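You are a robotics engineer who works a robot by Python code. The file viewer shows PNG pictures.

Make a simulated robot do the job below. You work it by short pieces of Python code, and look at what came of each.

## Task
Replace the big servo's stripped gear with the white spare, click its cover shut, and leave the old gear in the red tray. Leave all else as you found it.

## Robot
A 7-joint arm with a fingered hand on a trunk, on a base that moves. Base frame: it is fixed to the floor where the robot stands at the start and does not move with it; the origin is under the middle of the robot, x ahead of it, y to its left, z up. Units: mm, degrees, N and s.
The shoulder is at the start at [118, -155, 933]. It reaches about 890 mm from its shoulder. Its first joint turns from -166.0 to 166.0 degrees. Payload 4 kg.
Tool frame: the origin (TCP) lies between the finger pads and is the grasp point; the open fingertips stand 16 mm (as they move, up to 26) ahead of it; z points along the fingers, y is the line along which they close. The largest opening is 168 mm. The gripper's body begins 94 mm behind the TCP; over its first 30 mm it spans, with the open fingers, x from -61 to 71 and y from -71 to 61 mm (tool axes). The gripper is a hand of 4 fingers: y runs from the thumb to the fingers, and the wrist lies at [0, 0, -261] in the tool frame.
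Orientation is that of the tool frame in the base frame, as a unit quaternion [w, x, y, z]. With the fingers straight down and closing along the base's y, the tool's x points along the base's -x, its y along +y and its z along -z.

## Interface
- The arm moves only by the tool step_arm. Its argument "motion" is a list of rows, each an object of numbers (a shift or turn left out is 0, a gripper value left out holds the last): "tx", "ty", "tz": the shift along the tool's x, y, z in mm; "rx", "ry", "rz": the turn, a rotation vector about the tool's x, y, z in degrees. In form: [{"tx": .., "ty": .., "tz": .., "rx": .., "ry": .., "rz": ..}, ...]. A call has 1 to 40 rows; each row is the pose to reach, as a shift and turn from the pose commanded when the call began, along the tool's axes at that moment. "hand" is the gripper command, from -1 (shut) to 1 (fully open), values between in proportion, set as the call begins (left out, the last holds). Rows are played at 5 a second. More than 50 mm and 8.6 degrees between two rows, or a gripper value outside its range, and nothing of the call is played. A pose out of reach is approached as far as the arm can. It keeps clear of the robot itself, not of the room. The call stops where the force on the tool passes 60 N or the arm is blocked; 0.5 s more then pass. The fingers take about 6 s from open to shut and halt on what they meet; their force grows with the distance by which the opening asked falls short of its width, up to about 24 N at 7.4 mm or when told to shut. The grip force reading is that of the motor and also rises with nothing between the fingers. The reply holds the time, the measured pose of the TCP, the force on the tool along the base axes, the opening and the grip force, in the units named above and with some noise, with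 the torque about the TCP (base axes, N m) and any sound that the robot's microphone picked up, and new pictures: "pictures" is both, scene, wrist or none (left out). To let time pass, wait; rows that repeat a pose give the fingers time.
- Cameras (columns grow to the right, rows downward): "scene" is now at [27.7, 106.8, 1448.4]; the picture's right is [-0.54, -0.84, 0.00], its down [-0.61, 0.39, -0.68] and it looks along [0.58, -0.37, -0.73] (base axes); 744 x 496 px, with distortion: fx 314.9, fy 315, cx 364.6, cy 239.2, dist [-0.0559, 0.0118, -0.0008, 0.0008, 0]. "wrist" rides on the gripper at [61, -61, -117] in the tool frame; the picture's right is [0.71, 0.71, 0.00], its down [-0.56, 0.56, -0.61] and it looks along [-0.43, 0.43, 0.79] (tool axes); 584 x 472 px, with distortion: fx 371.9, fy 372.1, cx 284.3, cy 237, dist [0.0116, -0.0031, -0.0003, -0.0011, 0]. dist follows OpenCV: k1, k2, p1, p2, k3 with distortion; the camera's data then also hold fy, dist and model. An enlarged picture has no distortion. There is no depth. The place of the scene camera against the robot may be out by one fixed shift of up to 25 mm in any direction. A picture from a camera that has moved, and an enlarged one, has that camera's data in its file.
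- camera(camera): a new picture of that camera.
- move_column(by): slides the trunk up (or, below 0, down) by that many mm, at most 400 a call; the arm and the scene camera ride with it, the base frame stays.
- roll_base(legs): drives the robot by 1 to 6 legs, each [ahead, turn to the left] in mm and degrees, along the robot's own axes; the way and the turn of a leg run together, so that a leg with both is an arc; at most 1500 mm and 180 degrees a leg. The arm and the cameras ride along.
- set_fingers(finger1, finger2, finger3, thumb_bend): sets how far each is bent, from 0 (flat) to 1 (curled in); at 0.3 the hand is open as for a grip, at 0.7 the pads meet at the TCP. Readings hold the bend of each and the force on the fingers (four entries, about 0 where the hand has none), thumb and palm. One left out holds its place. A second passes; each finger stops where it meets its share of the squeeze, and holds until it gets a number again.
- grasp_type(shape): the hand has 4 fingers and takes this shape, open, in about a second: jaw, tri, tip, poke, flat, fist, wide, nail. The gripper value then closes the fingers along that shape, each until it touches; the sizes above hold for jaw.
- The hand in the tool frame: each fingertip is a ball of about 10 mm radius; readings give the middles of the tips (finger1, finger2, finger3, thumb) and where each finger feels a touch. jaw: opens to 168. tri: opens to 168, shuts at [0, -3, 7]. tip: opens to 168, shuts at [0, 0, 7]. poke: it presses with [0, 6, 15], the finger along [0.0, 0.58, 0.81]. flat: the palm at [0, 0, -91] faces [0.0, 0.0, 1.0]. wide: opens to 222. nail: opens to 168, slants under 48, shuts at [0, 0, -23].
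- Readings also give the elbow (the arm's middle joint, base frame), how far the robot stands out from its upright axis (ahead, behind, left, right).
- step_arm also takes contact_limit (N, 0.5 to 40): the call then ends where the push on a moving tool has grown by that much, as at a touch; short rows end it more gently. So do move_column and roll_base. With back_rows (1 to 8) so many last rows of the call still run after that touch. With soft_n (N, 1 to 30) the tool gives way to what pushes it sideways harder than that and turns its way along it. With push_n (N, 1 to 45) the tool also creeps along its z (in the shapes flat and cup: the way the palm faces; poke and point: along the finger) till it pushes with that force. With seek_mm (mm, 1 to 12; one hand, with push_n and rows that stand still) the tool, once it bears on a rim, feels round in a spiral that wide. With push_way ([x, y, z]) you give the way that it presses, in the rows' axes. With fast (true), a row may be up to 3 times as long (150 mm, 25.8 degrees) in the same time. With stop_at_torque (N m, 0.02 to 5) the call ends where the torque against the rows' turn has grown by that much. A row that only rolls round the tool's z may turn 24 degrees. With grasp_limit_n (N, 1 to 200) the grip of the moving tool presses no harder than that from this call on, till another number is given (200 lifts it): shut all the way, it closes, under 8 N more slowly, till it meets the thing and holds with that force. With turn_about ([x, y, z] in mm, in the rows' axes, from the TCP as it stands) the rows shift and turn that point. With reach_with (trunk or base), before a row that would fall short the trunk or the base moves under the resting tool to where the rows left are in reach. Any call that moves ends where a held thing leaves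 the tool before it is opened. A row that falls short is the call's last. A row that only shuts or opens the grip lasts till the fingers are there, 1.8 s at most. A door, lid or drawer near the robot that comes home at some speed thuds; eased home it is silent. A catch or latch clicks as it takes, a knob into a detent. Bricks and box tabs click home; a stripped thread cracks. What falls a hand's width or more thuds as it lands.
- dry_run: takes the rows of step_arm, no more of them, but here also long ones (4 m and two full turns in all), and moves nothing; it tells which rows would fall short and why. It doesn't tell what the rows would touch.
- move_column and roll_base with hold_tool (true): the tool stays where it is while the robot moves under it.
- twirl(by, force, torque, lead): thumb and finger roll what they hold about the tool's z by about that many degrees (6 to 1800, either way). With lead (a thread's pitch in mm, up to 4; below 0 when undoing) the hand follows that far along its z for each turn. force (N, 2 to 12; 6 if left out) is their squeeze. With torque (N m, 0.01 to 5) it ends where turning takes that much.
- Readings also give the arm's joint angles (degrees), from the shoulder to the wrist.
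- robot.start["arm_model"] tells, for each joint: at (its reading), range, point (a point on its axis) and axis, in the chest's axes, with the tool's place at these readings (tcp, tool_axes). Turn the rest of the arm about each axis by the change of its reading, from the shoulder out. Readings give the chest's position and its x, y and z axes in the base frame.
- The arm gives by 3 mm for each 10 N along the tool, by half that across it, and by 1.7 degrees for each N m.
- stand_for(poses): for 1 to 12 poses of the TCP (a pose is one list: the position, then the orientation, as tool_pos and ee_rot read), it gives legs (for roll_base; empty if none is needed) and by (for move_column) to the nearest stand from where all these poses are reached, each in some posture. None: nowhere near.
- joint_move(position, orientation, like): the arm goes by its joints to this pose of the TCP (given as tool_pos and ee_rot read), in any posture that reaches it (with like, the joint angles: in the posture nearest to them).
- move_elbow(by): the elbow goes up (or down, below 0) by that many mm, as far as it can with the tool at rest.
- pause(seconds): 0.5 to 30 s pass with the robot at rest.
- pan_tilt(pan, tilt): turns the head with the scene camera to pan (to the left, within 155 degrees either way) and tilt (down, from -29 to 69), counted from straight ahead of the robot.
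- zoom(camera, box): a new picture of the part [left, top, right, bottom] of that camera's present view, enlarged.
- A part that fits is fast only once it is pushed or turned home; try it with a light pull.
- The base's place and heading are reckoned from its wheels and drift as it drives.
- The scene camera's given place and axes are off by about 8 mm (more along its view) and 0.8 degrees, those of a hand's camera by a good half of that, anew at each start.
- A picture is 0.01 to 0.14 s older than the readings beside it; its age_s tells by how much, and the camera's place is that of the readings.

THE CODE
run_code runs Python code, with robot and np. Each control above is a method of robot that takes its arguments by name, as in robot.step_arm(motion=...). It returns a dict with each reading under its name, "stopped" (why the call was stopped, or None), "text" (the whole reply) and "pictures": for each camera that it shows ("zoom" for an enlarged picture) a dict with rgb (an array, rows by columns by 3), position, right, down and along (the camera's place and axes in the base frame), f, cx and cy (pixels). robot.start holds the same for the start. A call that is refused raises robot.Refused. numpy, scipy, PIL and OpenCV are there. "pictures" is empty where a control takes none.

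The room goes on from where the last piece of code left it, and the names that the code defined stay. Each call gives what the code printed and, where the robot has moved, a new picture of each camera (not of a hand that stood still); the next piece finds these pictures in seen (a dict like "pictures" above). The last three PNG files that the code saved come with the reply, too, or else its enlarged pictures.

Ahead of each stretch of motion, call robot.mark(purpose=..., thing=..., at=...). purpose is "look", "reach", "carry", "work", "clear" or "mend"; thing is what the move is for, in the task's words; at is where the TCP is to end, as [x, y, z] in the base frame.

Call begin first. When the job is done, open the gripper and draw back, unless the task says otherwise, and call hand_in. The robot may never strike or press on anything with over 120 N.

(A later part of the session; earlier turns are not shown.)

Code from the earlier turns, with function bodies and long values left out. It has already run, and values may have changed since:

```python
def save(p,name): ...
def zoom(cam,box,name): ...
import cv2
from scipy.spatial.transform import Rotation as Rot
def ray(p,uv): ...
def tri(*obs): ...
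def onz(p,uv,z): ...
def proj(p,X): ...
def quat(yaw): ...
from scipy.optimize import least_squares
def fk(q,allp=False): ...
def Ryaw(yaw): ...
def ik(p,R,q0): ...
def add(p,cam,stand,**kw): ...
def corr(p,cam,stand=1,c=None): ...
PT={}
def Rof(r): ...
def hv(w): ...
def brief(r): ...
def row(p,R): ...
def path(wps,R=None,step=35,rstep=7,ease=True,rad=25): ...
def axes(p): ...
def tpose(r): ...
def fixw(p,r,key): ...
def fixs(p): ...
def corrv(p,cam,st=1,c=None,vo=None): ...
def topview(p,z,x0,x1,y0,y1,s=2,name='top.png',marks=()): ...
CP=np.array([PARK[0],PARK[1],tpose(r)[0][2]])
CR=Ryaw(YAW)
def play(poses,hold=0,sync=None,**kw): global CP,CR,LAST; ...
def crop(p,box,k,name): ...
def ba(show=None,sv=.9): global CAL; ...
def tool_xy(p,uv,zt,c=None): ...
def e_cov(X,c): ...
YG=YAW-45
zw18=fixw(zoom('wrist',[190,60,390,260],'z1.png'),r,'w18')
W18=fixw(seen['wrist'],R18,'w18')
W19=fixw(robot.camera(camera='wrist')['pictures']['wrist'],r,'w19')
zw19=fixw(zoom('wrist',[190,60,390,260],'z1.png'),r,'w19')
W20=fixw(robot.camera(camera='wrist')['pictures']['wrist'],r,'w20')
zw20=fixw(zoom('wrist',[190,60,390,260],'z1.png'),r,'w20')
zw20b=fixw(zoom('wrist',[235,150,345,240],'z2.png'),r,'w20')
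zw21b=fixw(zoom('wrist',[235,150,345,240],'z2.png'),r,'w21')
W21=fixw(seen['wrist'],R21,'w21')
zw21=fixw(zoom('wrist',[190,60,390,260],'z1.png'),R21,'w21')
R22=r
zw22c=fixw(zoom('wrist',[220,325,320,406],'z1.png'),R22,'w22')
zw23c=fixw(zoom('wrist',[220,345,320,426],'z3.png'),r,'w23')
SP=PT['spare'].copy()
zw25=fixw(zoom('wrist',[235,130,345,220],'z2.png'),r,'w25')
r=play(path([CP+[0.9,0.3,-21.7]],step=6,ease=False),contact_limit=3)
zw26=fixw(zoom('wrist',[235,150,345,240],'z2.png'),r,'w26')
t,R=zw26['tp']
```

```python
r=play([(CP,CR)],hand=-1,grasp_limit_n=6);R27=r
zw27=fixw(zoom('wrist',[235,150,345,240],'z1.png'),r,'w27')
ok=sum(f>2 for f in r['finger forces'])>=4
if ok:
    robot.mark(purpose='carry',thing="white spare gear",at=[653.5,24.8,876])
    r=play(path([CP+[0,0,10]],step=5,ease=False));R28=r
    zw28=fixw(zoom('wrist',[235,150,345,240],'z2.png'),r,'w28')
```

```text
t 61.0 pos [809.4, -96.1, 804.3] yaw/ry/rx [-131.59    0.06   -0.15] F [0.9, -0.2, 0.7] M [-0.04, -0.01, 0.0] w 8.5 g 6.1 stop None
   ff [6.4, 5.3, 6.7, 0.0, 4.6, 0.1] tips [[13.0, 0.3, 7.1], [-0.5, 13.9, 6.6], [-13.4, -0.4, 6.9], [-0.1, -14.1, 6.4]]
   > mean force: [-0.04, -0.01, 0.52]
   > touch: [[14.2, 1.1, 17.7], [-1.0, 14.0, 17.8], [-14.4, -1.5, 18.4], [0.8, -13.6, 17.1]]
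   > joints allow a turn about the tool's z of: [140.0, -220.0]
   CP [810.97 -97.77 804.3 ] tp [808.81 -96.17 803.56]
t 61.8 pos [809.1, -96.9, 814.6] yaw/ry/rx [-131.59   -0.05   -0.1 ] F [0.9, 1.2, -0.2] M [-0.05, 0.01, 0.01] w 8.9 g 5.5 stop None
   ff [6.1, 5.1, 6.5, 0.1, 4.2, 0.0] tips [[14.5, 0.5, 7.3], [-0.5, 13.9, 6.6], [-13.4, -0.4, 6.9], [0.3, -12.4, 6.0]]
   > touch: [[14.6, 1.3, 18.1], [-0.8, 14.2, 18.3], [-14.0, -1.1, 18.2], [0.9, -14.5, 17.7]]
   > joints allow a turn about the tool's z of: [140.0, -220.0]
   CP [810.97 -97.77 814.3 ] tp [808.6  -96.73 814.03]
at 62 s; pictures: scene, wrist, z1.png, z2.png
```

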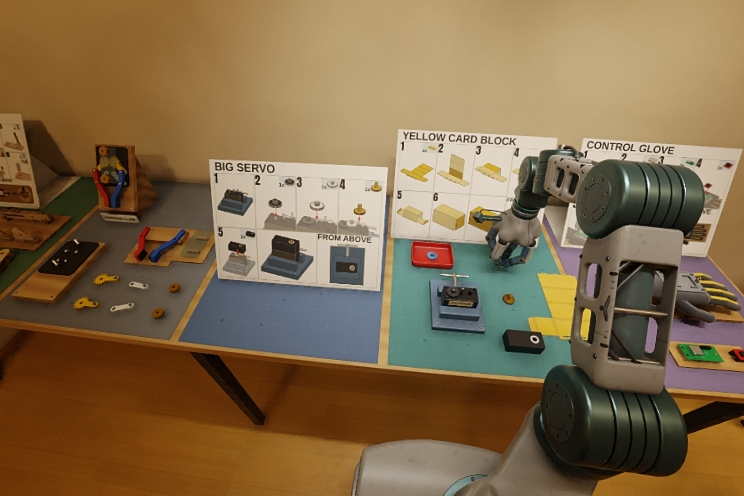

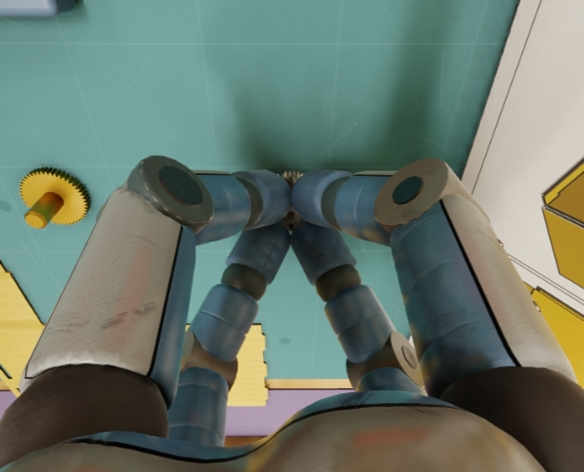

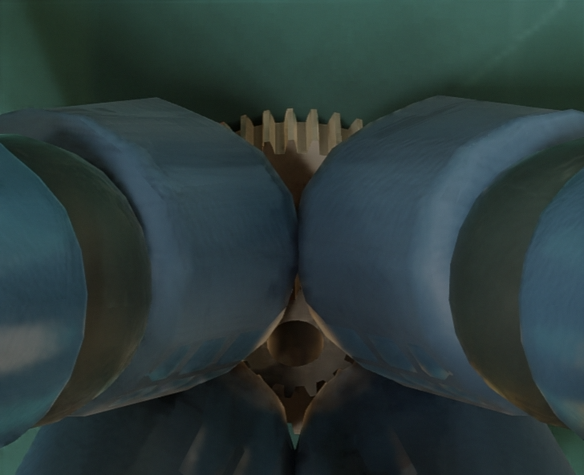

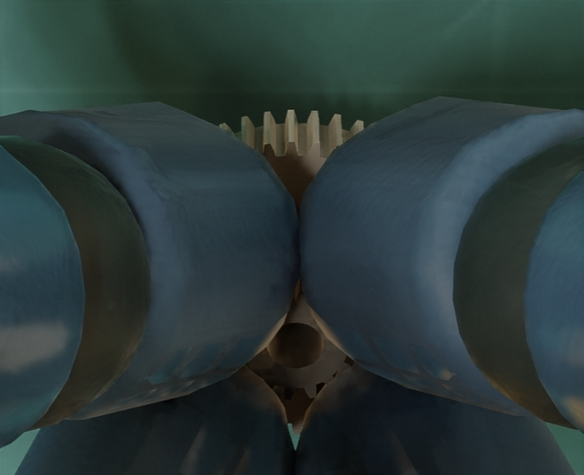

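```python
H=np.array([653.6,23.2,897.])
ps=path([[CP[0],CP[1],880],[H[0]+40,H[1]-30,925],H+[0,0,28],H],step=24,rad=25)
print(len(ps),np.array([p for p,_ in ps]).round(0).tolist())
r=play(ps,hold=1);R29=r
W29=fixw(robot.camera(camera='wrist')['pictures']['wrist'],r,'w29')
zw29=fixw(zoom('wrist',[190,60,390,260],'z1.png'),r,'w29')
zw29b=fixw(zoom('wrist',[235,130,345,220],'z2.png'),r,'w29')
def gam(p,g=0.55): return {'rgb':255*(np.asarray(p['rgb'])/255.)**g}
crop(gam(zw20b),(190,0,400,190),4,'z3.png')
print({n:proj(corr(zw29,'w'),PT[n]).round(1).tolist() for n in ('midpin','darkpin','bpin','seamFL')})
```

```text
17 [[811.0, -98.0, 821.0], [811.0, -98.0, 832.0], [811.0, -98.0, 846.0], [810.0, -97.0, 863.0], [804.0, -92.0, 879.0], [789.0, -81.0, 888.0], [773.0, -68.0, 895.0], [756.0, -55.0, 901.0], [739.0, -42.0, 908.0], [722.0, -29.0, 914.0], [705.0, -16.0, 920.0], [689.0, -4.0, 924.0], [674.0, 8.0, 925.0], [661.0, 18.0, 924.0], [654.0, 23.0, 915.0], [654.0, 23.0, 904.0], [654.0, 23.0, 897.0]]
t 65.5 pos [653.2, 25.0, 896.1] yaw/ry/rx [-131.59    0.06   -0.15] F [-0.4, 0.1, -0.2] M [0.04, 0.03, -0.03] w 8.8 g 6.1 stop None
   ff [5.8, 5.5, 6.2, 0.1, 5.0, 0.1] tips [[14.5, 0.5, 7.3], [-0.5, 13.9, 6.6], [-13.4, -0.4, 6.9], [0.2, -14.2, 6.6]]
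   > touch: [[13.9, 1.0, 17.8], [-0.8, 13.7, 17.6], [-13.9, -0.9, 18.4], [0.7, -14.4, 16.6]]
   > joints allow a turn about the tool's z of: [110.0, -240.0]
   CP [653.6  23.2 897. ] tp [652.91  25.61 895.77]
{'midpin': [290.7, 311.8], 'darkpin': [290.5, 206.6], 'bpin': [290.8, 408.6], 'seamFL': [192.6, 82.5]}
at 66 s; pictures: scene, wrist, z1.png, z2.png, z3.png
```

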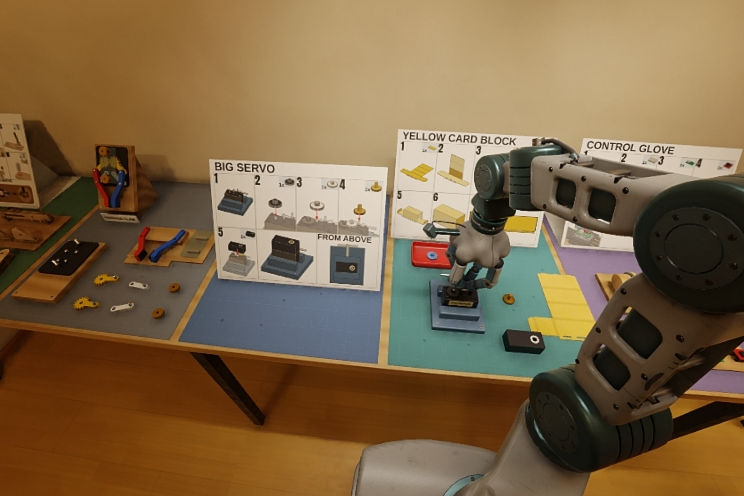

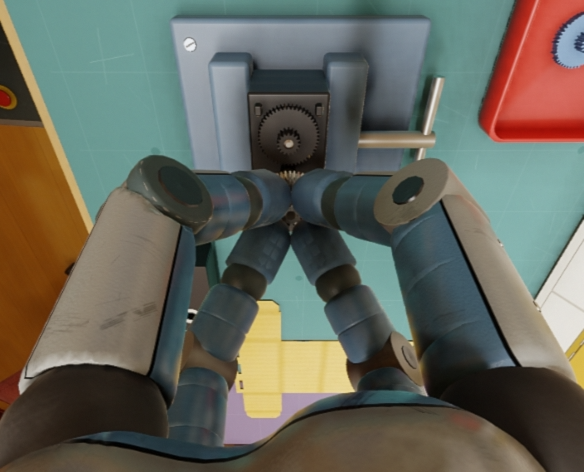

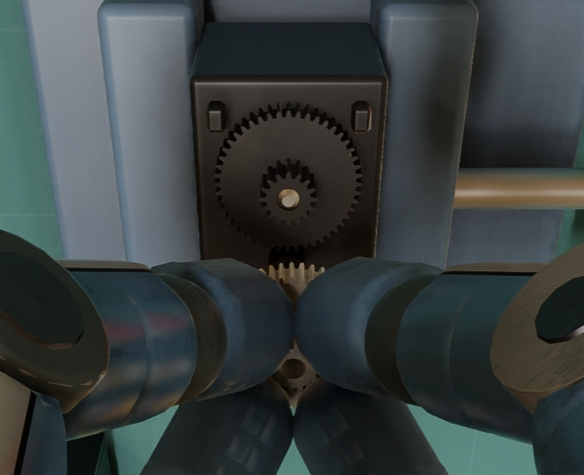

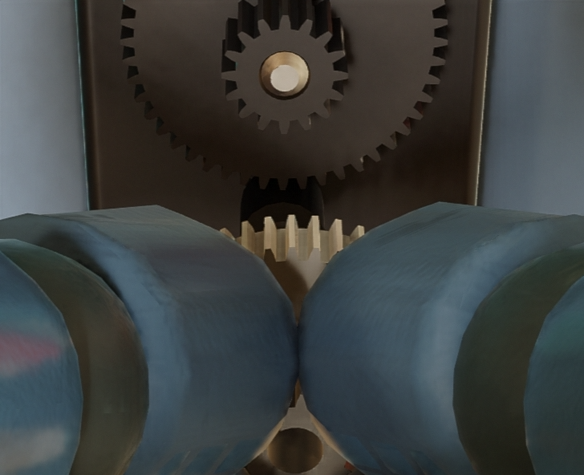

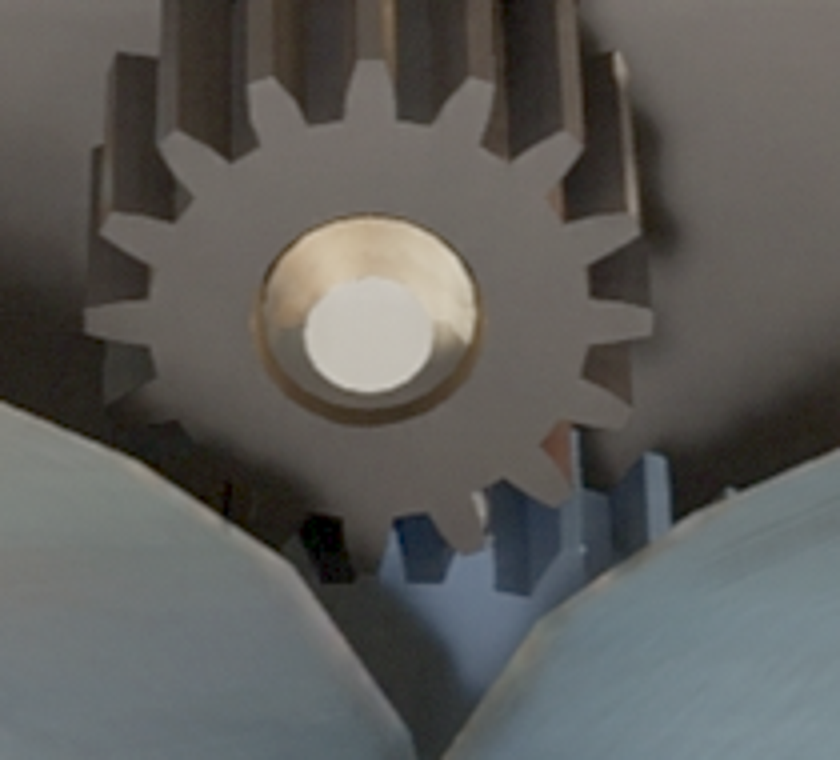

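```python
def patch(q,X,h,s):
    im=topview(q,X[2],X[0]-h,X[0]+h,X[1]-h,X[1]+h,s,None);n=int(round(2*h*s))
    g=cv2.cvtColor(im[:n,:n],cv2.COLOR_RGB2GRAY).astype(np.float32);g=np.sqrt(g)
    return cv2.GaussianBlur(g,(0,0),s*.15)-cv2.GaussianBlur(g,(0,0),s*1.0)
def track(qr,qc,X,h=5,m=3,s=8):
    a=patch(qr,X,h,s);b=patch(qc,X,h+m,s);c=cv2.matchTemplate(b,a,cv2.TM_CCOEFF_NORMED);i,j=np.unravel_index(c.argmax(),c.shape)
    if not(0<i<c.shape[0]-1 and 0<j<c.shape[1]-1): return None,0
    di=.5*(c[i-1,j]-c[i+1,j])/(c[i-1,j]-2*c[i,j]+c[i+1,j]);dj=.5*(c[i,j-1]-c[i,j+1])/(c[i,j-1]-2*c[i,j]+c[i,j+1])
    return proj(qc,X+np.array([-(i+di-m*s)/s,-(j+dj-m*s)/s,0])),c[i,j]
def register(feats,verbose=True):
    # feats: (ref pic, current pic, uv in ref, z, half size); gives the current tool pose in the frame in which the ref pose is exact
    M=[]
    for pr,pc,uv,z,h in feats:
        qr,qc=corr(pr,'w'),corr(pc,'w');X=onz(qr,uv,z);u,sc=track(qr,qc,X,h)
        if sc>.5: M.append((pc,X,u,sc))
    key=feats[0][1]['view']
    def f(v): return np.r_[np.concatenate([(proj(corrv(pc,'w',1,None,{key:v}),X)-u)/pc['f']/.0005 for pc,X,u,sc in M]),v/[3,3,.8,.12,.12,.3]]
    s=least_squares(f,np.zeros(6),loss='soft_l1');sd=np.sqrt(np.diag(np.linalg.inv(s.jac.T@s.jac)))
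    if verbose: print('n',len(M),'sc',np.array([m[3] for m in M]),'res',s.fun[:-6].round(1),'v',s.x,'sd',sd)
    t,R=feats[0][1]['tp'];return t+s.x[:3],Rot.from_rotvec(np.radians(s.x[3:])).as_matrix()@R
def midfeats(z,W):
    return [(zw20,z,(288,248),857.6,2.6),(zw20,z,(206,160),846,4),(zw20,z,(369,160),846,4),(zw20,z,(184,114),843.4,4),(zw20,z,(393,114),843.4,4),(zw20,z,(288,155),849,5),
            (zw20,z,(92,35),817,7),(zw20,z,(482,38),817,7),(W20,W,(179.5,52),795.8,6),(W20,W,(453,93),818,6),(W20,W,(163,26),795,6),(W20,W,(439,26),795,6),(W20,W,(503,148),798,10)]
t,R=register(midfeats(zw29,W29));print(t,t-zw20['tp'][0])
for z_,W_ in((zw21,W21),(zw18,W18),(zw19,W19)):
    tt,RR=register(midfeats(z_,W_));print(tt,tt-zw20['tp'][0])
q=corr(zw20b,'w');PIN=onz(q,(281.5,337),864.1);print('pin in ref frame',PIN,zw20['tp'][0])
print('old hole',tool_xy(zw21b,(291,338),12.2),'new',tool_xy(zw28,(296,345),11.5),tool_xy(zw29b,(296,451.5),11.5))
print('hole now',t+R@tool_xy(zw29b,(296,451.5),11.5))
```

```text
n 11 sc [0.94 0.9  0.9  0.95 0.9  0.93 0.94 0.95 0.96 0.97 0.92] res [ 0.1 -0.1 -0.3  1.4  0.5  1.4  0.1 -0.4  0.5 -0.1  0.  -0.1 -0.5  0.2 -3.1 -1.   0.9 -1.1 -1.8 -0.6  1.8  2.3] v [ 0.41 -0.28  2.25  0.01  0.01  0.11] sd [0.08 0.14 0.26 0.08 0.07 0.05]
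[653.32  25.33 898.02] [-0.41  0.88 22.  ]
n 12 sc [0.95 0.91 0.94 0.97 0.93 0.97 0.92 0.94 0.98 0.98 0.96 0.97] res [ -0.4  -0.6  -0.    0.7   0.    0.8   0.2  -0.1   0.4  -0.   -0.    0.1  15.1 -21.   -0.7   0.3  -0.8  -0.7  -0.3   0.3   0.1   0.3   0.3   0.1] v [-0.3  -0.09 -1.15 -0.03  0.03  0.02] sd [0.05 0.09 0.15 0.06 0.04 0.03]
[653.4   24.32 883.34] [-0.33 -0.13  7.31]
n 11 sc [0.93 0.92 0.93 0.97 0.92 0.96 0.94 0.96 0.97 0.96 0.94] res [-0.1 -0.5 -0.2  1.1  0.2  1.1  0.3 -0.2  0.4 -0.3 -0.  -0.1 -0.2  0.1 -2.7 -1.4  0.3 -0.2  0.1 -0.4  0.3  1.3] v [ 0.22 -0.02 -0.14 -0.02  0.    0.11] sd [0.06 0.1  0.17 0.07 0.04 0.04]
[653.67  24.13 889.85] [-0.06 -0.32 13.83]
n 12 sc [0.9  0.91 0.91 0.96 0.93 0.96 0.9  0.94 0.97 0.98 0.97 0.96] res [  0.3   0.   -0.1  -0.2   0.5  -0.2  -0.3  -0.2   0.2  -0.2   0.2  -0.  -12.7  20.8  -0.1  -0.3  -0.2   0.9   0.9  -0.4  -0.7  -0.    0.5  -0.2] v [ 0.28 -0.32  0.08 -0.06  0.04  0.02] sd [0.04 0.08 0.14 0.06 0.04 0.03]
[654.27  25.89 874.72] [ 0.54  1.44 -1.31]
pin in ref frame [653.14  24.67 864.1 ] [653.73  24.45 876.03]
old hole [ 0.15  0.16 12.2 ] new [ 0.29  0.58 11.5 ] [ 0.19  0.65 11.5 ]
hole now [653.92  25.02 886.52]
at 66 s; pictures: none, as the robot has not moved
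```

```python
r=play(path([CP+[-0.7,-0.7,-7.5]],Ryaw(YG+2),step=4,ease=False));R30=r
def midcheck(r,key):
    W=fixw(robot.camera(camera='wrist')['pictures']['wrist'],r,key)
    z=fixw(zoom('wrist',[190,60,390,260],'z1.png'),r,key);zb=fixw(zoom('wrist',[235,150,345,240],'z2.png'),r,key)
    F=midfeats(z,W);F=F[:6]+F[7:]
    t,R=register(F);print('tool',t,'hole-pin',t+R@np.array([.25,.6,11.5])-PIN);return W,z,zb
W30,zw30,zw30b=midcheck(r,'w30')
```

```text
t 66.2 pos [652.9, 24.9, 888.9] yaw/ry/rx [-129.84    0.1    -0.05] F [0.3, -0.2, 0.2] M [0.03, 0.01, -0.01] w 8.8 g 5.9 stop None
   ff [5.8, 5.4, 6.3, 0.1, 5.1, 0.1] tips [[14.5, 0.5, 7.3], [-0.5, 13.9, 6.6], [-13.4, -0.4, 6.9], [0.2, -14.2, 6.6]]
   > touch: [[14.4, 0.9, 18.3], [-0.9, 13.7, 17.4], [-14.2, -1.1, 17.1], [1.4, -14.0, 16.9]]
   > joints allow a turn about the tool's z of: [120.0, -230.0]
   CP [652.9  22.5 889.5] tp [652.21  25.1  888.52]
n 12 sc [0.95 0.9  0.94 0.9  0.89 0.94 0.63 0.96 0.97 0.9  0.96 0.97] res [  0.1  -0.5  -0.5   1.1  -0.1   1.1   0.5  -0.2   1.    0.   -0.1   0.1 -35.5 -16.   -0.2   0.6  -0.4  -1.5   0.3  -0.9   0.3   0.4   0.5   1. ] v [ 0.56 -0.31  1.22  0.   -0.04  0.03] sd [0.06 0.1  0.16 0.07 0.05 0.04]
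tool [652.77  24.8  889.74] hole-pin [ 0.24 -0.08 14.14]
at 66 s; pictures: scene, wrist, z1.png, z2.png
```

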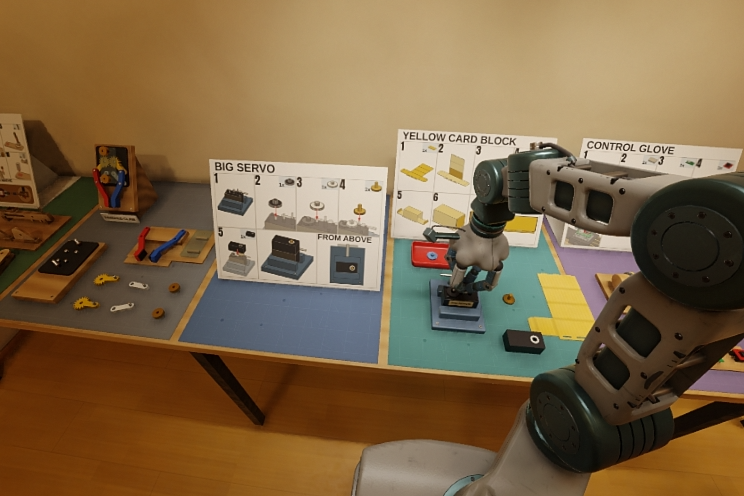

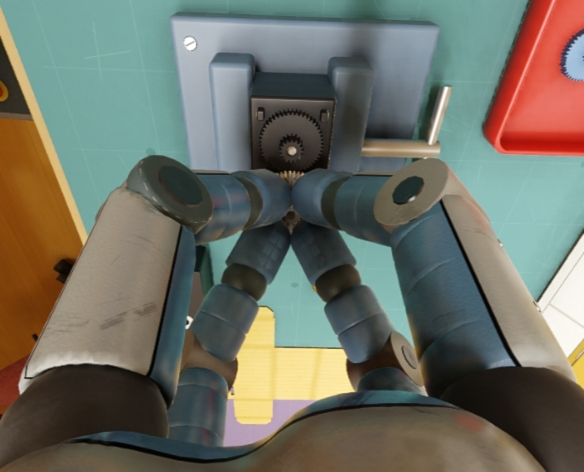

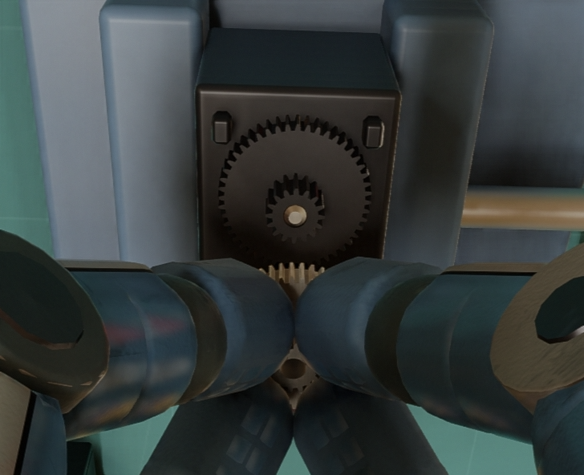

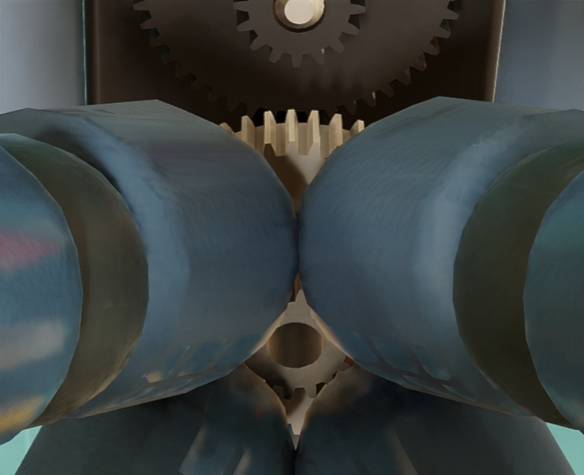

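```python
r=play(path([CP+[-0.15,0,-16.5]],step=1.1,ease=False),contact_limit=3);R31=r
W31,zw31,zw31b=midcheck(r,'w31')
zs31=fixs(zoom('scene',[420,258,500,312],'z3.png'))
```

```text
t 67.7 pos [651.4, 24.0, 887.6] yaw/ry/rx [-129.84    0.1    -0.05] F [0.3, -0.8, 0.8] M [-0.03, 0.01, 0.01] w 8.9 g 5.5 stop stopped in row 5: the force on the tool changed by as much as was asked; the commanded pose now lies on the row's line, as far along as the tool got
   ff [6.1, 5.6, 6.4, 0.0, 5.0, 0.0] tips [[14.5, 0.5, 7.3], [-0.5, 13.9, 6.6], [-13.4, -0.4, 6.9], [0.2, -14.2, 6.6]]
   > touch: [[13.8, 0.6, 18.1], [-1.0, 13.2, 17.7], [-13.8, -0.7, 18.0], [1.1, -14.0, 17.3]]
   > joints allow a turn about the tool's z of: [120.0, -230.0]
   > stopped in row 5: the force on the tool changed by as much as was asked; the commanded pose now lies on the row's line, as far along as the tool got
   CP [652.88  22.5  886.95] tp [650.96  24.73 886.97]
n 12 sc [0.94 0.87 0.92 0.87 0.81 0.94 0.64 0.94 0.97 0.89 0.96 0.96] res [  0.   -0.7  -0.9   1.1  -0.5   1.2   1.2  -0.2   1.5   0.   -0.4   0.1 -31.4  -9.9  -0.9   0.7   0.5  -0.6   1.4  -0.5   0.3   0.4  -0.1   0.3] v [ 0.26 -0.21  0.44  0.02 -0.04  0.14] sd [0.06 0.11 0.2  0.07 0.05 0.03]
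tool [651.21  24.51 887.41] hole-pin [-1.32 -0.36 11.81]
at 68 s; pictures: scene, wrist, z1.png, z2.png, z3.png
```

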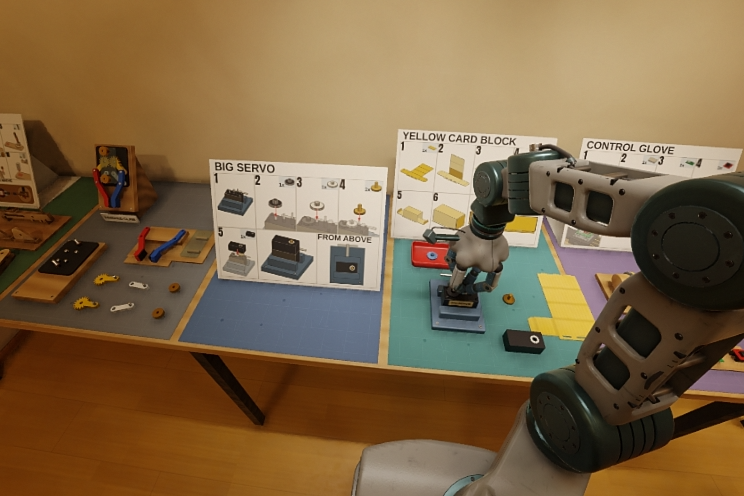

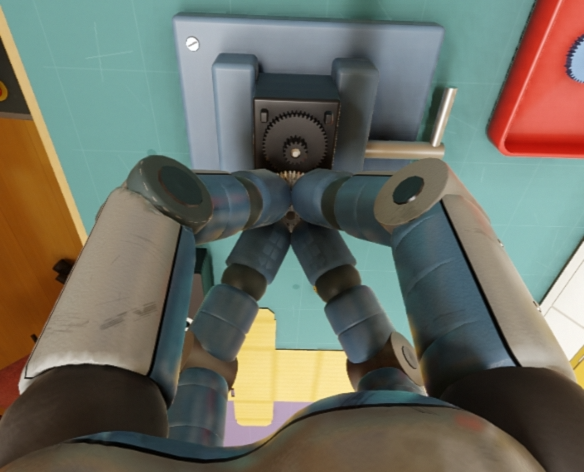

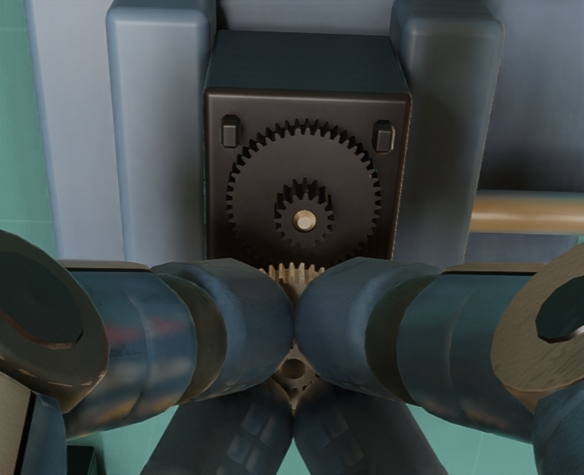

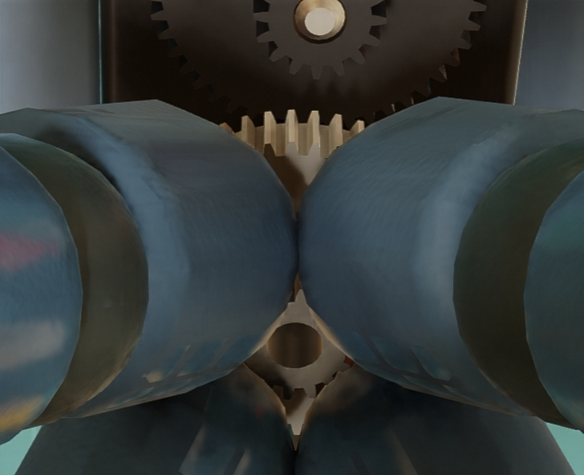

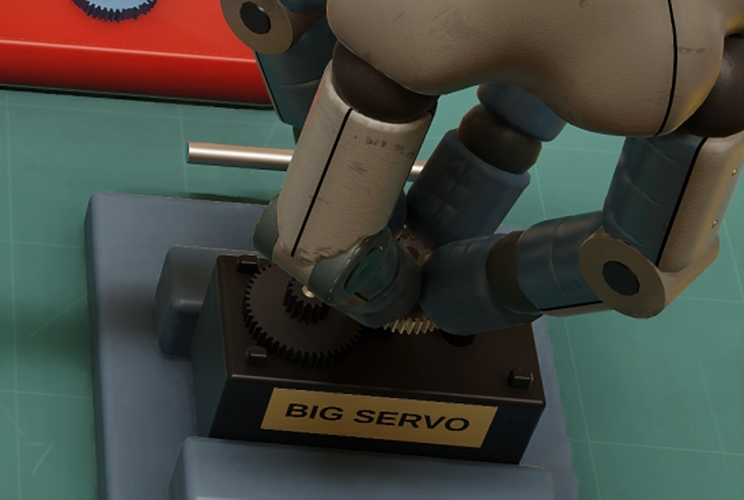

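```python
print(R30['chest position'],R31['chest position'],R30['robot x, y, heading'],R31['robot x, y, heading'],R30['chest axes'],R31['chest axes'])
robot.mark(purpose='work',thing="white spare gear",at=[652.6,24.9,875.4])
r=play([(CP+[1.3,0.3,0.0],CR)]);R32=r
W32,zw32,zw32b=midcheck(r,'w32')
```

```text
[173.1, 1.7, 1013.2] [173.1, 1.7, 1013.2] [175.2, -0.8, 0.1] [175.2, -0.8, 0.1] [[1.0, -0.0005, 0.0], [0.0005, 1.0, 0.0], [0.0, 0.0, 1.0]] [[1.0, -0.0005, 0.0], [0.0005, 1.0, 0.0], [0.0, 0.0, 1.0]]
t 68.2 pos [652.9, 23.1, 887.9] yaw/ry/rx [-129.84    0.1    -0.05] F [-0.3, 0.9, -0.1] M [-0.04, -0.04, -0.01] w 8.9 g 6.1 stop None
   ff [6.1, 5.5, 6.3, 0.0, 5.0, 0.0] tips [[14.5, 0.5, 7.3], [-0.5, 13.9, 6.6], [-13.4, -0.4, 6.9], [0.2, -14.2, 6.6]]
   > touch: [[13.5, 0.6, 17.7], [-1.5, 14.2, 17.8], [-14.2, -0.9, 17.8], [0.7, -13.7, 17.5]]
   > joints allow a turn about the tool's z of: [120.0, -230.0]
   CP [654.18  22.8  886.95] tp [652.64  23.85 887.  ]
n 11 sc [0.95 0.88 0.93 0.9  0.9  0.95 0.96 0.96 0.72 0.96 0.97] res [ 0.1 -0.5 -0.7  1.3 -0.5  1.1  0.5 -0.2  0.8 -0.1 -0.4 -0.  -0.8  1.6 -0.1 -1.7  3.4 -2.4  0.  -0.4 -0.1  0.5] v [ 0.06  0.09  0.36  0.06 -0.03  0.19] sd [0.06 0.11 0.2  0.09 0.06 0.05]
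tool [652.7   23.95 887.36] hole-pin [ 0.16 -0.92 11.76]
at 68 s; pictures: scene, wrist, z1.png, z2.png
```

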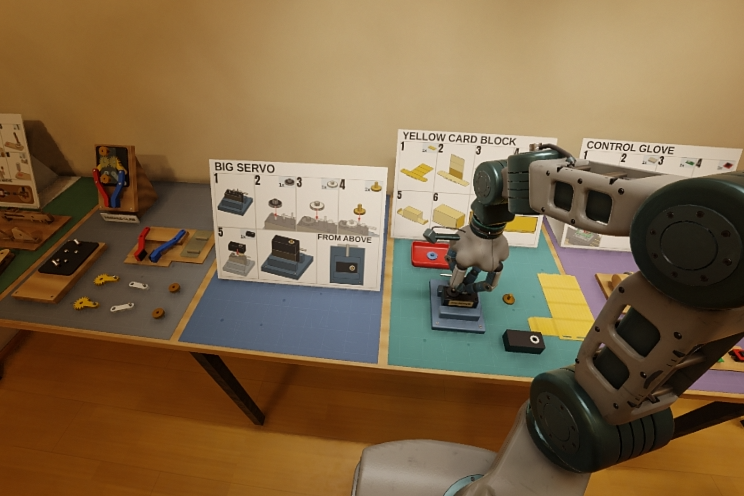

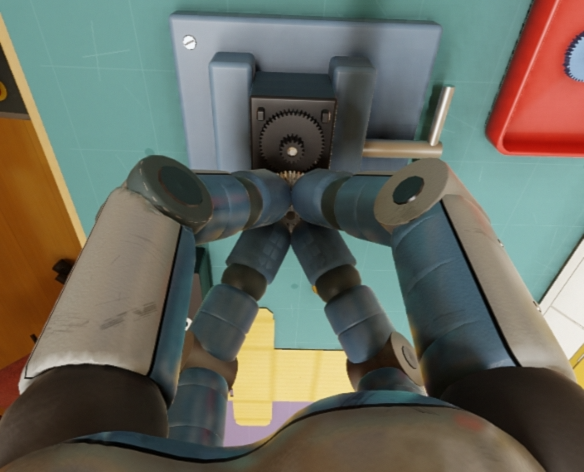

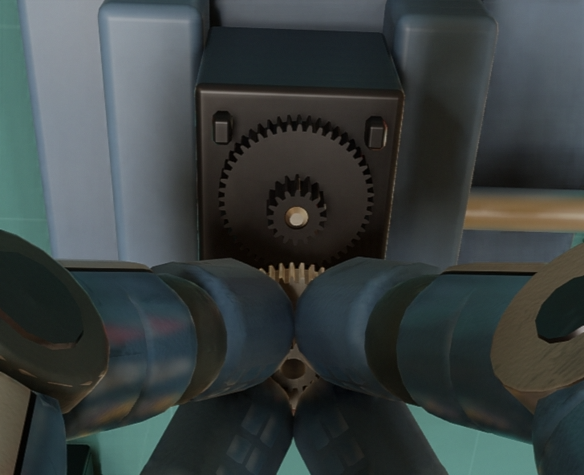

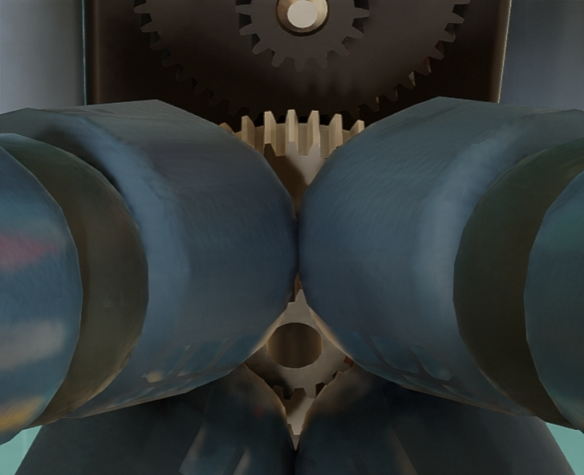

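```python
P0=CP+[-0.1,0.8,0]
r=play([(P0,CR)]+[(P0+[0,0,-z],CR) for z in np.arange(1,14.1,1.)],contact_limit=3.5);R33=r
W33,zw33,zw33b=midcheck(r,'w33')
```

```text
t 71.8 pos [653.7, 23.9, 873.1] yaw/ry/rx [-129.84    0.1    -0.05] F [-1.2, 0.3, 0.7] M [0.0, 0.0, 0.03] w 8.9 g 5.8 stop stopped in row 15: the force on the tool changed by as much as was asked; the commanded pose now lies on the row's line, as far along as the tool got
   ff [5.9, 5.6, 6.6, 0.0, 5.1, 0.1] tips [[14.5, 0.5, 7.3], [-0.5, 13.9, 6.6], [-13.4, -0.4, 6.9], [0.2, -14.2, 6.6]]
   > touch: [[13.7, 1.7, 18.4], [-0.6, 14.3, 18.2], [-14.1, -1.0, 17.2], [1.3, -13.9, 17.4]]
   > joints allow a turn about the tool's z of: [120.0, -230.0]
   > stopped in row 15: the force on the tool changed by as much as was asked; the commanded pose now lies on the row's line, as far along as the tool got
   CP [654.08  23.6  873.46] tp [653.07  24.58 873.46]
n 11 sc [0.97 0.9  0.87 0.93 0.74 0.94 0.95 0.91 0.98 0.96 0.96] res [-0.  -0.1 -0.6 -0.1 -0.5  0.   0.3 -0.3  1.5  0.4 -0.5  0.  -0.8  0.4  2.9 -0.   0.7  0.  -0.1 -0.  -0.6 -0.3] v [-0.14  0.2   1.51  0.01  0.01  0.19] sd [0.05 0.09 0.16 0.06 0.05 0.03]
tool [652.94  24.78 874.97] hole-pin [ 0.4  -0.09 -0.63]
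at 72 s; pictures: scene, wrist, z1.png, z2.png
```

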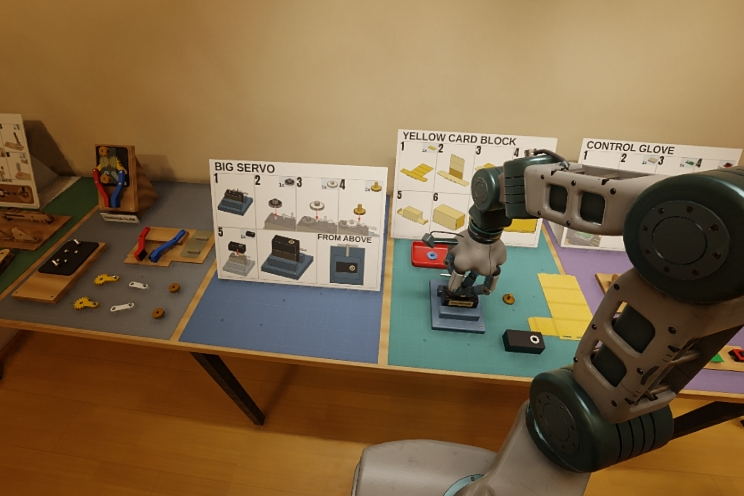

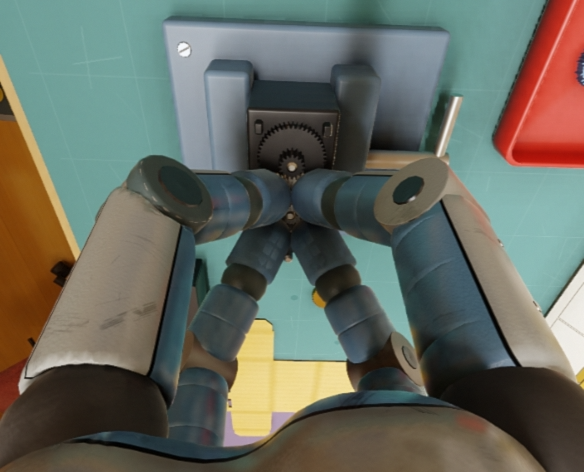

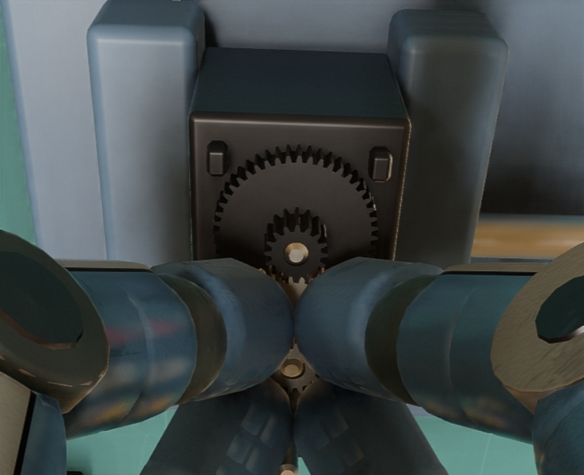

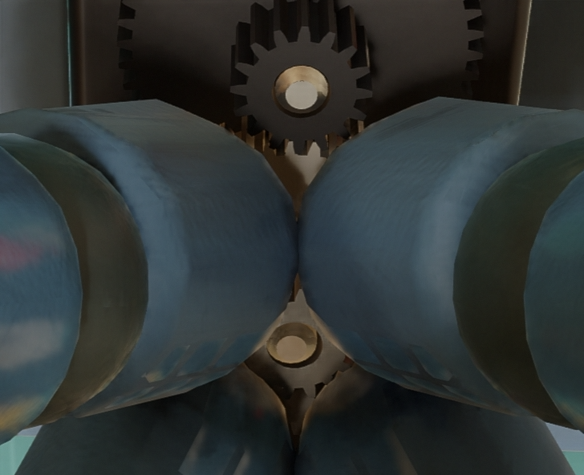

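```python
robot.mark(purpose='clear',thing="white spare gear",at=(CP+[0,0,30]).tolist())
r=play([(CP,CR)],hand=hv(22));R34=r
zw34=fixw(zoom('wrist',[225,145,355,275],'z1.png'),r,'w34')
BK=PT['bpark'].copy()
robot.mark(purpose='reach',thing="brass output gear",at=[BK[0],BK[1],804])
r=play(path([CP+[0,0,45],[BK[0]+1.3,BK[1]-1.3,912],[BK[0]+1.3,BK[1]-1.3,830]],step=28,rad=20));R35=r
zw35=fixw(zoom('wrist',[235,130,345,220],'z2.png'),r,'w35')
print({n:proj(corr(zw35,'w'),PT[n]).round(1).tolist() for n in ('bpark',)})
t,R=zw35['tp'];print([(z,proj(corr(zw35,'w'),t+R@[0,0,z]).round(1).tolist()) for z in (26,28,30)])
zs35=fixs(zoom('scene',[428,268,492,320],'z3.png'))
```

```text
t 72.7 pos [653.9, 24.0, 873.0] yaw/ry/rx [-129.84    0.1    -0.05] F [-0.6, 0.5, 0.0] M [-0.01, -0.02, 0.0] w 22.2 g 0.1 stop None
   ff [0.0, 0.1, 0.1, 0.1, 0.0, 0.0] tips [[21.6, 0.0, 7.3], [-0.2, 21.5, 7.8], [-20.8, -0.3, 6.1], [0.3, -21.0, 7.8]]
   > mean force: [-0.47, -0.07, 0.0]
   > joints allow a turn about the tool's z of: [120.0, -230.0]
   CP [654.08  23.6  873.46] tp [653.43  24.72 873.41]
t 75.8 pos [700.1, -107.5, 830.2] yaw/ry/rx [-129.84    0.1    -0.05] F [0.0, -0.4, 0.2] M [-0.02, 0.0, -0.01] w 22.8 g 0.1 stop None
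   ff [0.1, 0.0, 0.0, 0.0, 0.1, 0.0] tips [[21.5, -0.7, 5.9], [-0.2, 21.5, 7.8], [-20.8, -0.3, 6.1], [0.3, -21.0, 7.8]]
   > joints allow a turn about the tool's z of: [140.0, -210.0]
   CP [ 701.6  -108.13  830.  ] tp [ 699.81 -107.11  829.67]
{'bpark': [293.0, 337.8]}
[(26, [286.6, 351.9]), (28, [286.4, 339.7]), (30, [286.1, 327.6])]
at 76 s; pictures: scene, wrist, z1.png, z2.png, z3.png
```

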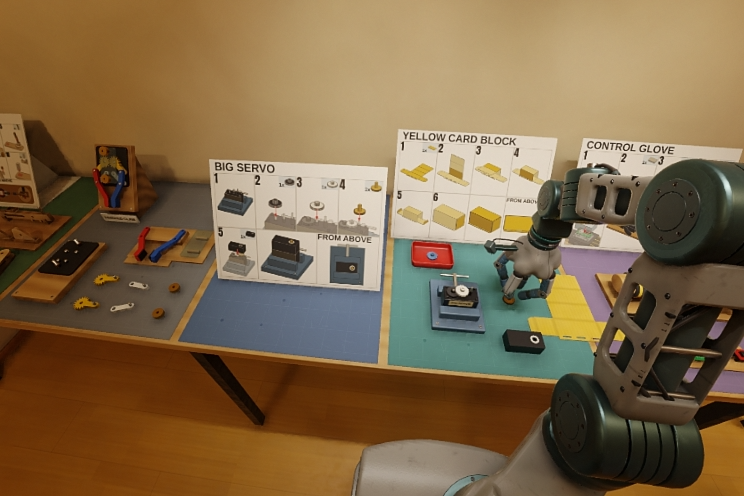

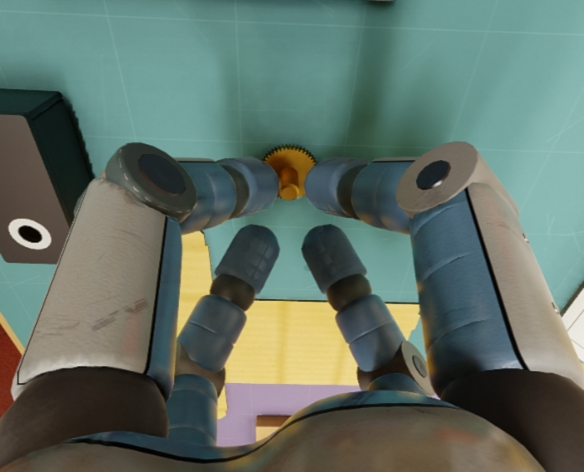

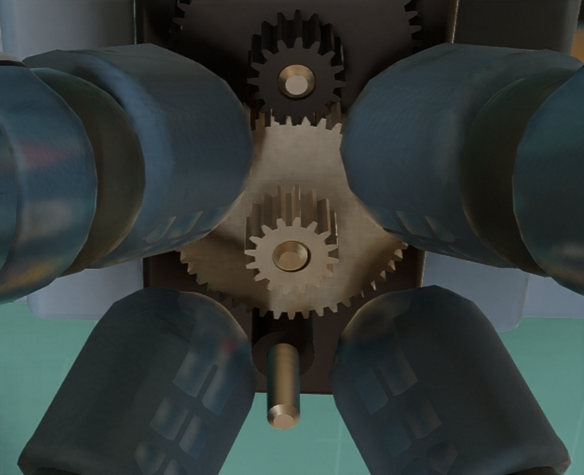

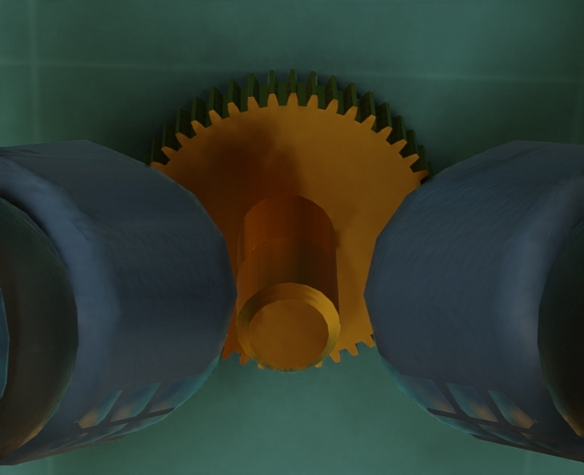

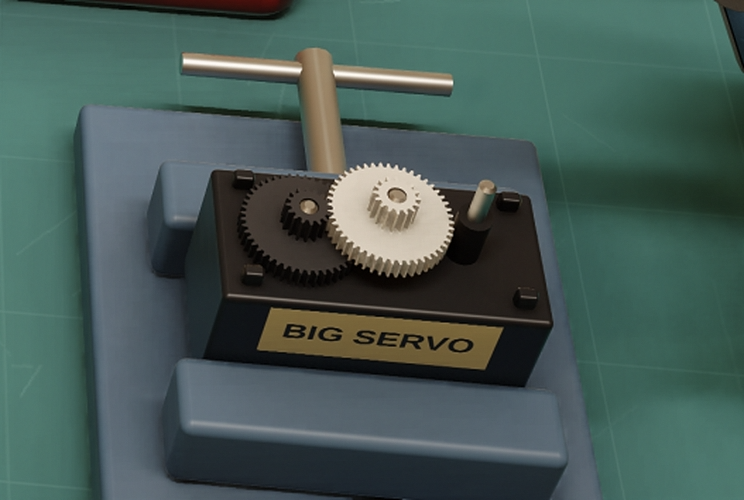

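```python
W35=fixw(seen['wrist'],R35,'w35')
r=play(path([CP+[0.1,0.3,-25.9]],step=6.5,ease=False),contact_limit=3);R36=r
zw36=fixw(zoom('wrist',[235,160,345,250],'z2.png'),r,'w36')
t,R=zw36['tp'];print([(z,proj(corr(zw36,'w'),t+R@[0,0,z]).round(1).tolist()) for z in (1,2,3,18.7)])
```

```text
t 77.2 pos [700.9, -106.5, 804.8] yaw/ry/rx [-129.84    0.21   -0.1 ] F [0.7, 0.0, 0.3] M [0.0, 0.03, 0.02] w 22.8 g 0.0 stop None
   ff [0.0, 0.1, 0.0, 0.1, 0.0, 0.0] tips [[21.5, -0.7, 5.9], [-0.2, 21.5, 7.8], [-20.8, -0.3, 6.1], [0.3, -21.0, 7.8]]
   > joints allow a turn about the tool's z of: [140.0, -210.0]
   CP [ 701.7  -107.83  804.1 ] tp [ 700.46 -106.    804.82]
[(1, [290.1, 368.8]), (2, [289.9, 360.9]), (3, [289.7, 353.1]), (18.7, [287.4, 240.4])]
at 77 s; pictures: scene, wrist, z2.png
```

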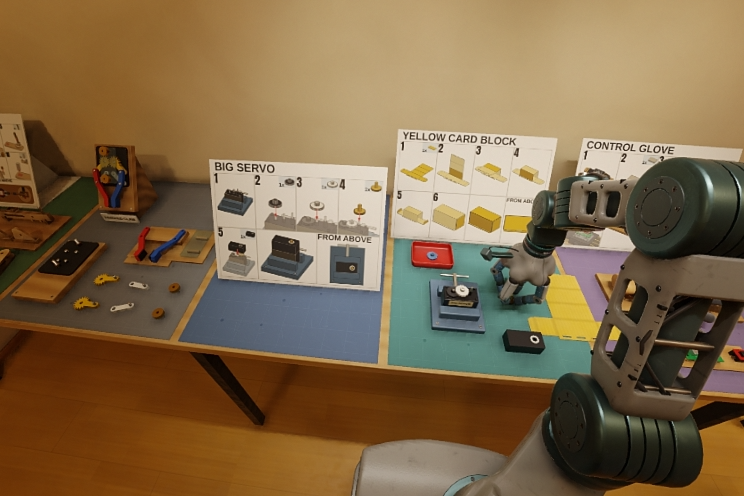

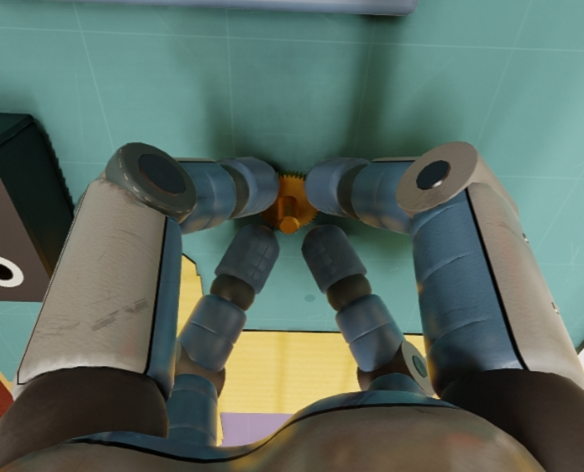

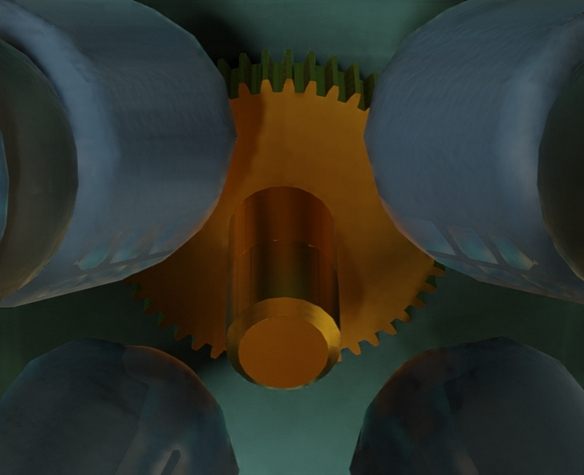

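```python
r=play([(CP+[-0.5,0,-0.8],CR)],hold=5,hand=-1,grasp_limit_n=6);R37=r
zw37=fixw(zoom('wrist',[235,160,345,250],'z1.png'),r,'w37')
ok=sum(f>2 for f in r['finger forces'])>=4
if ok:
    robot.mark(purpose='carry',thing="brass output gear",at=[654.3,5.8,881])
    r=play(path([CP+[0,0,10]],step=5,ease=False));R38=r
    zw38=fixw(zoom('wrist',[235,160,345,250],'z2.png'),r,'w38')
```

```text
t 79.5 pos [700.8, -106.4, 804.4] yaw/ry/rx [-129.84    0.1    -0.05] F [-0.2, 0.2, 0.7] M [0.01, 0.03, -0.04] w 2.0 g 4.6 stop None
   ff [3.1, 5.5, 5.3, 0.1, 6.7, 0.0] tips [[10.2, -0.1, 7.1], [-0.5, 12.3, 7.7], [-13.1, 0.1, 7.3], [0.2, -10.5, 7.3]]
   > mean force: [0.01, 0.12, 0.91]
   > touch: [[2.5, 0.4, 6.6], [-0.6, 4.5, 6.9], [-6.1, 0.0, 7.3], [-0.4, -5.0, 9.4]]
   > joints allow a turn about the tool's z of: [140.0, -210.0]
   CP [ 701.2  -107.83  803.3 ] tp [ 700.81 -105.94  804.67]
t 80.4 pos [699.9, -106.4, 813.7] yaw/ry/rx [-129.84    0.1    -0.05] F [-0.2, -0.3, -0.5] M [0.02, -0.01, 0.04] w 2.0 g 4.2 stop None
   ff [3.1, 5.5, 5.2, 0.1, 5.5, 0.0] tips [[10.2, -0.1, 7.1], [-0.5, 12.3, 7.7], [-13.1, 0.1, 7.3], [0.2, -10.5, 7.3]]
   > touch: [[3.2, -0.4, 7.2], [-1.1, 4.8, 5.9], [-6.4, -0.4, 7.0], [-0.9, -3.9, 7.6]]
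   > joints allow a turn about the tool's z of: [140.0, -210.0]
   CP [ 701.2  -107.83  813.3 ] tp [ 700.01 -105.84  813.28]
at 80 s; pictures: scene, wrist, z1.png, z2.png
```

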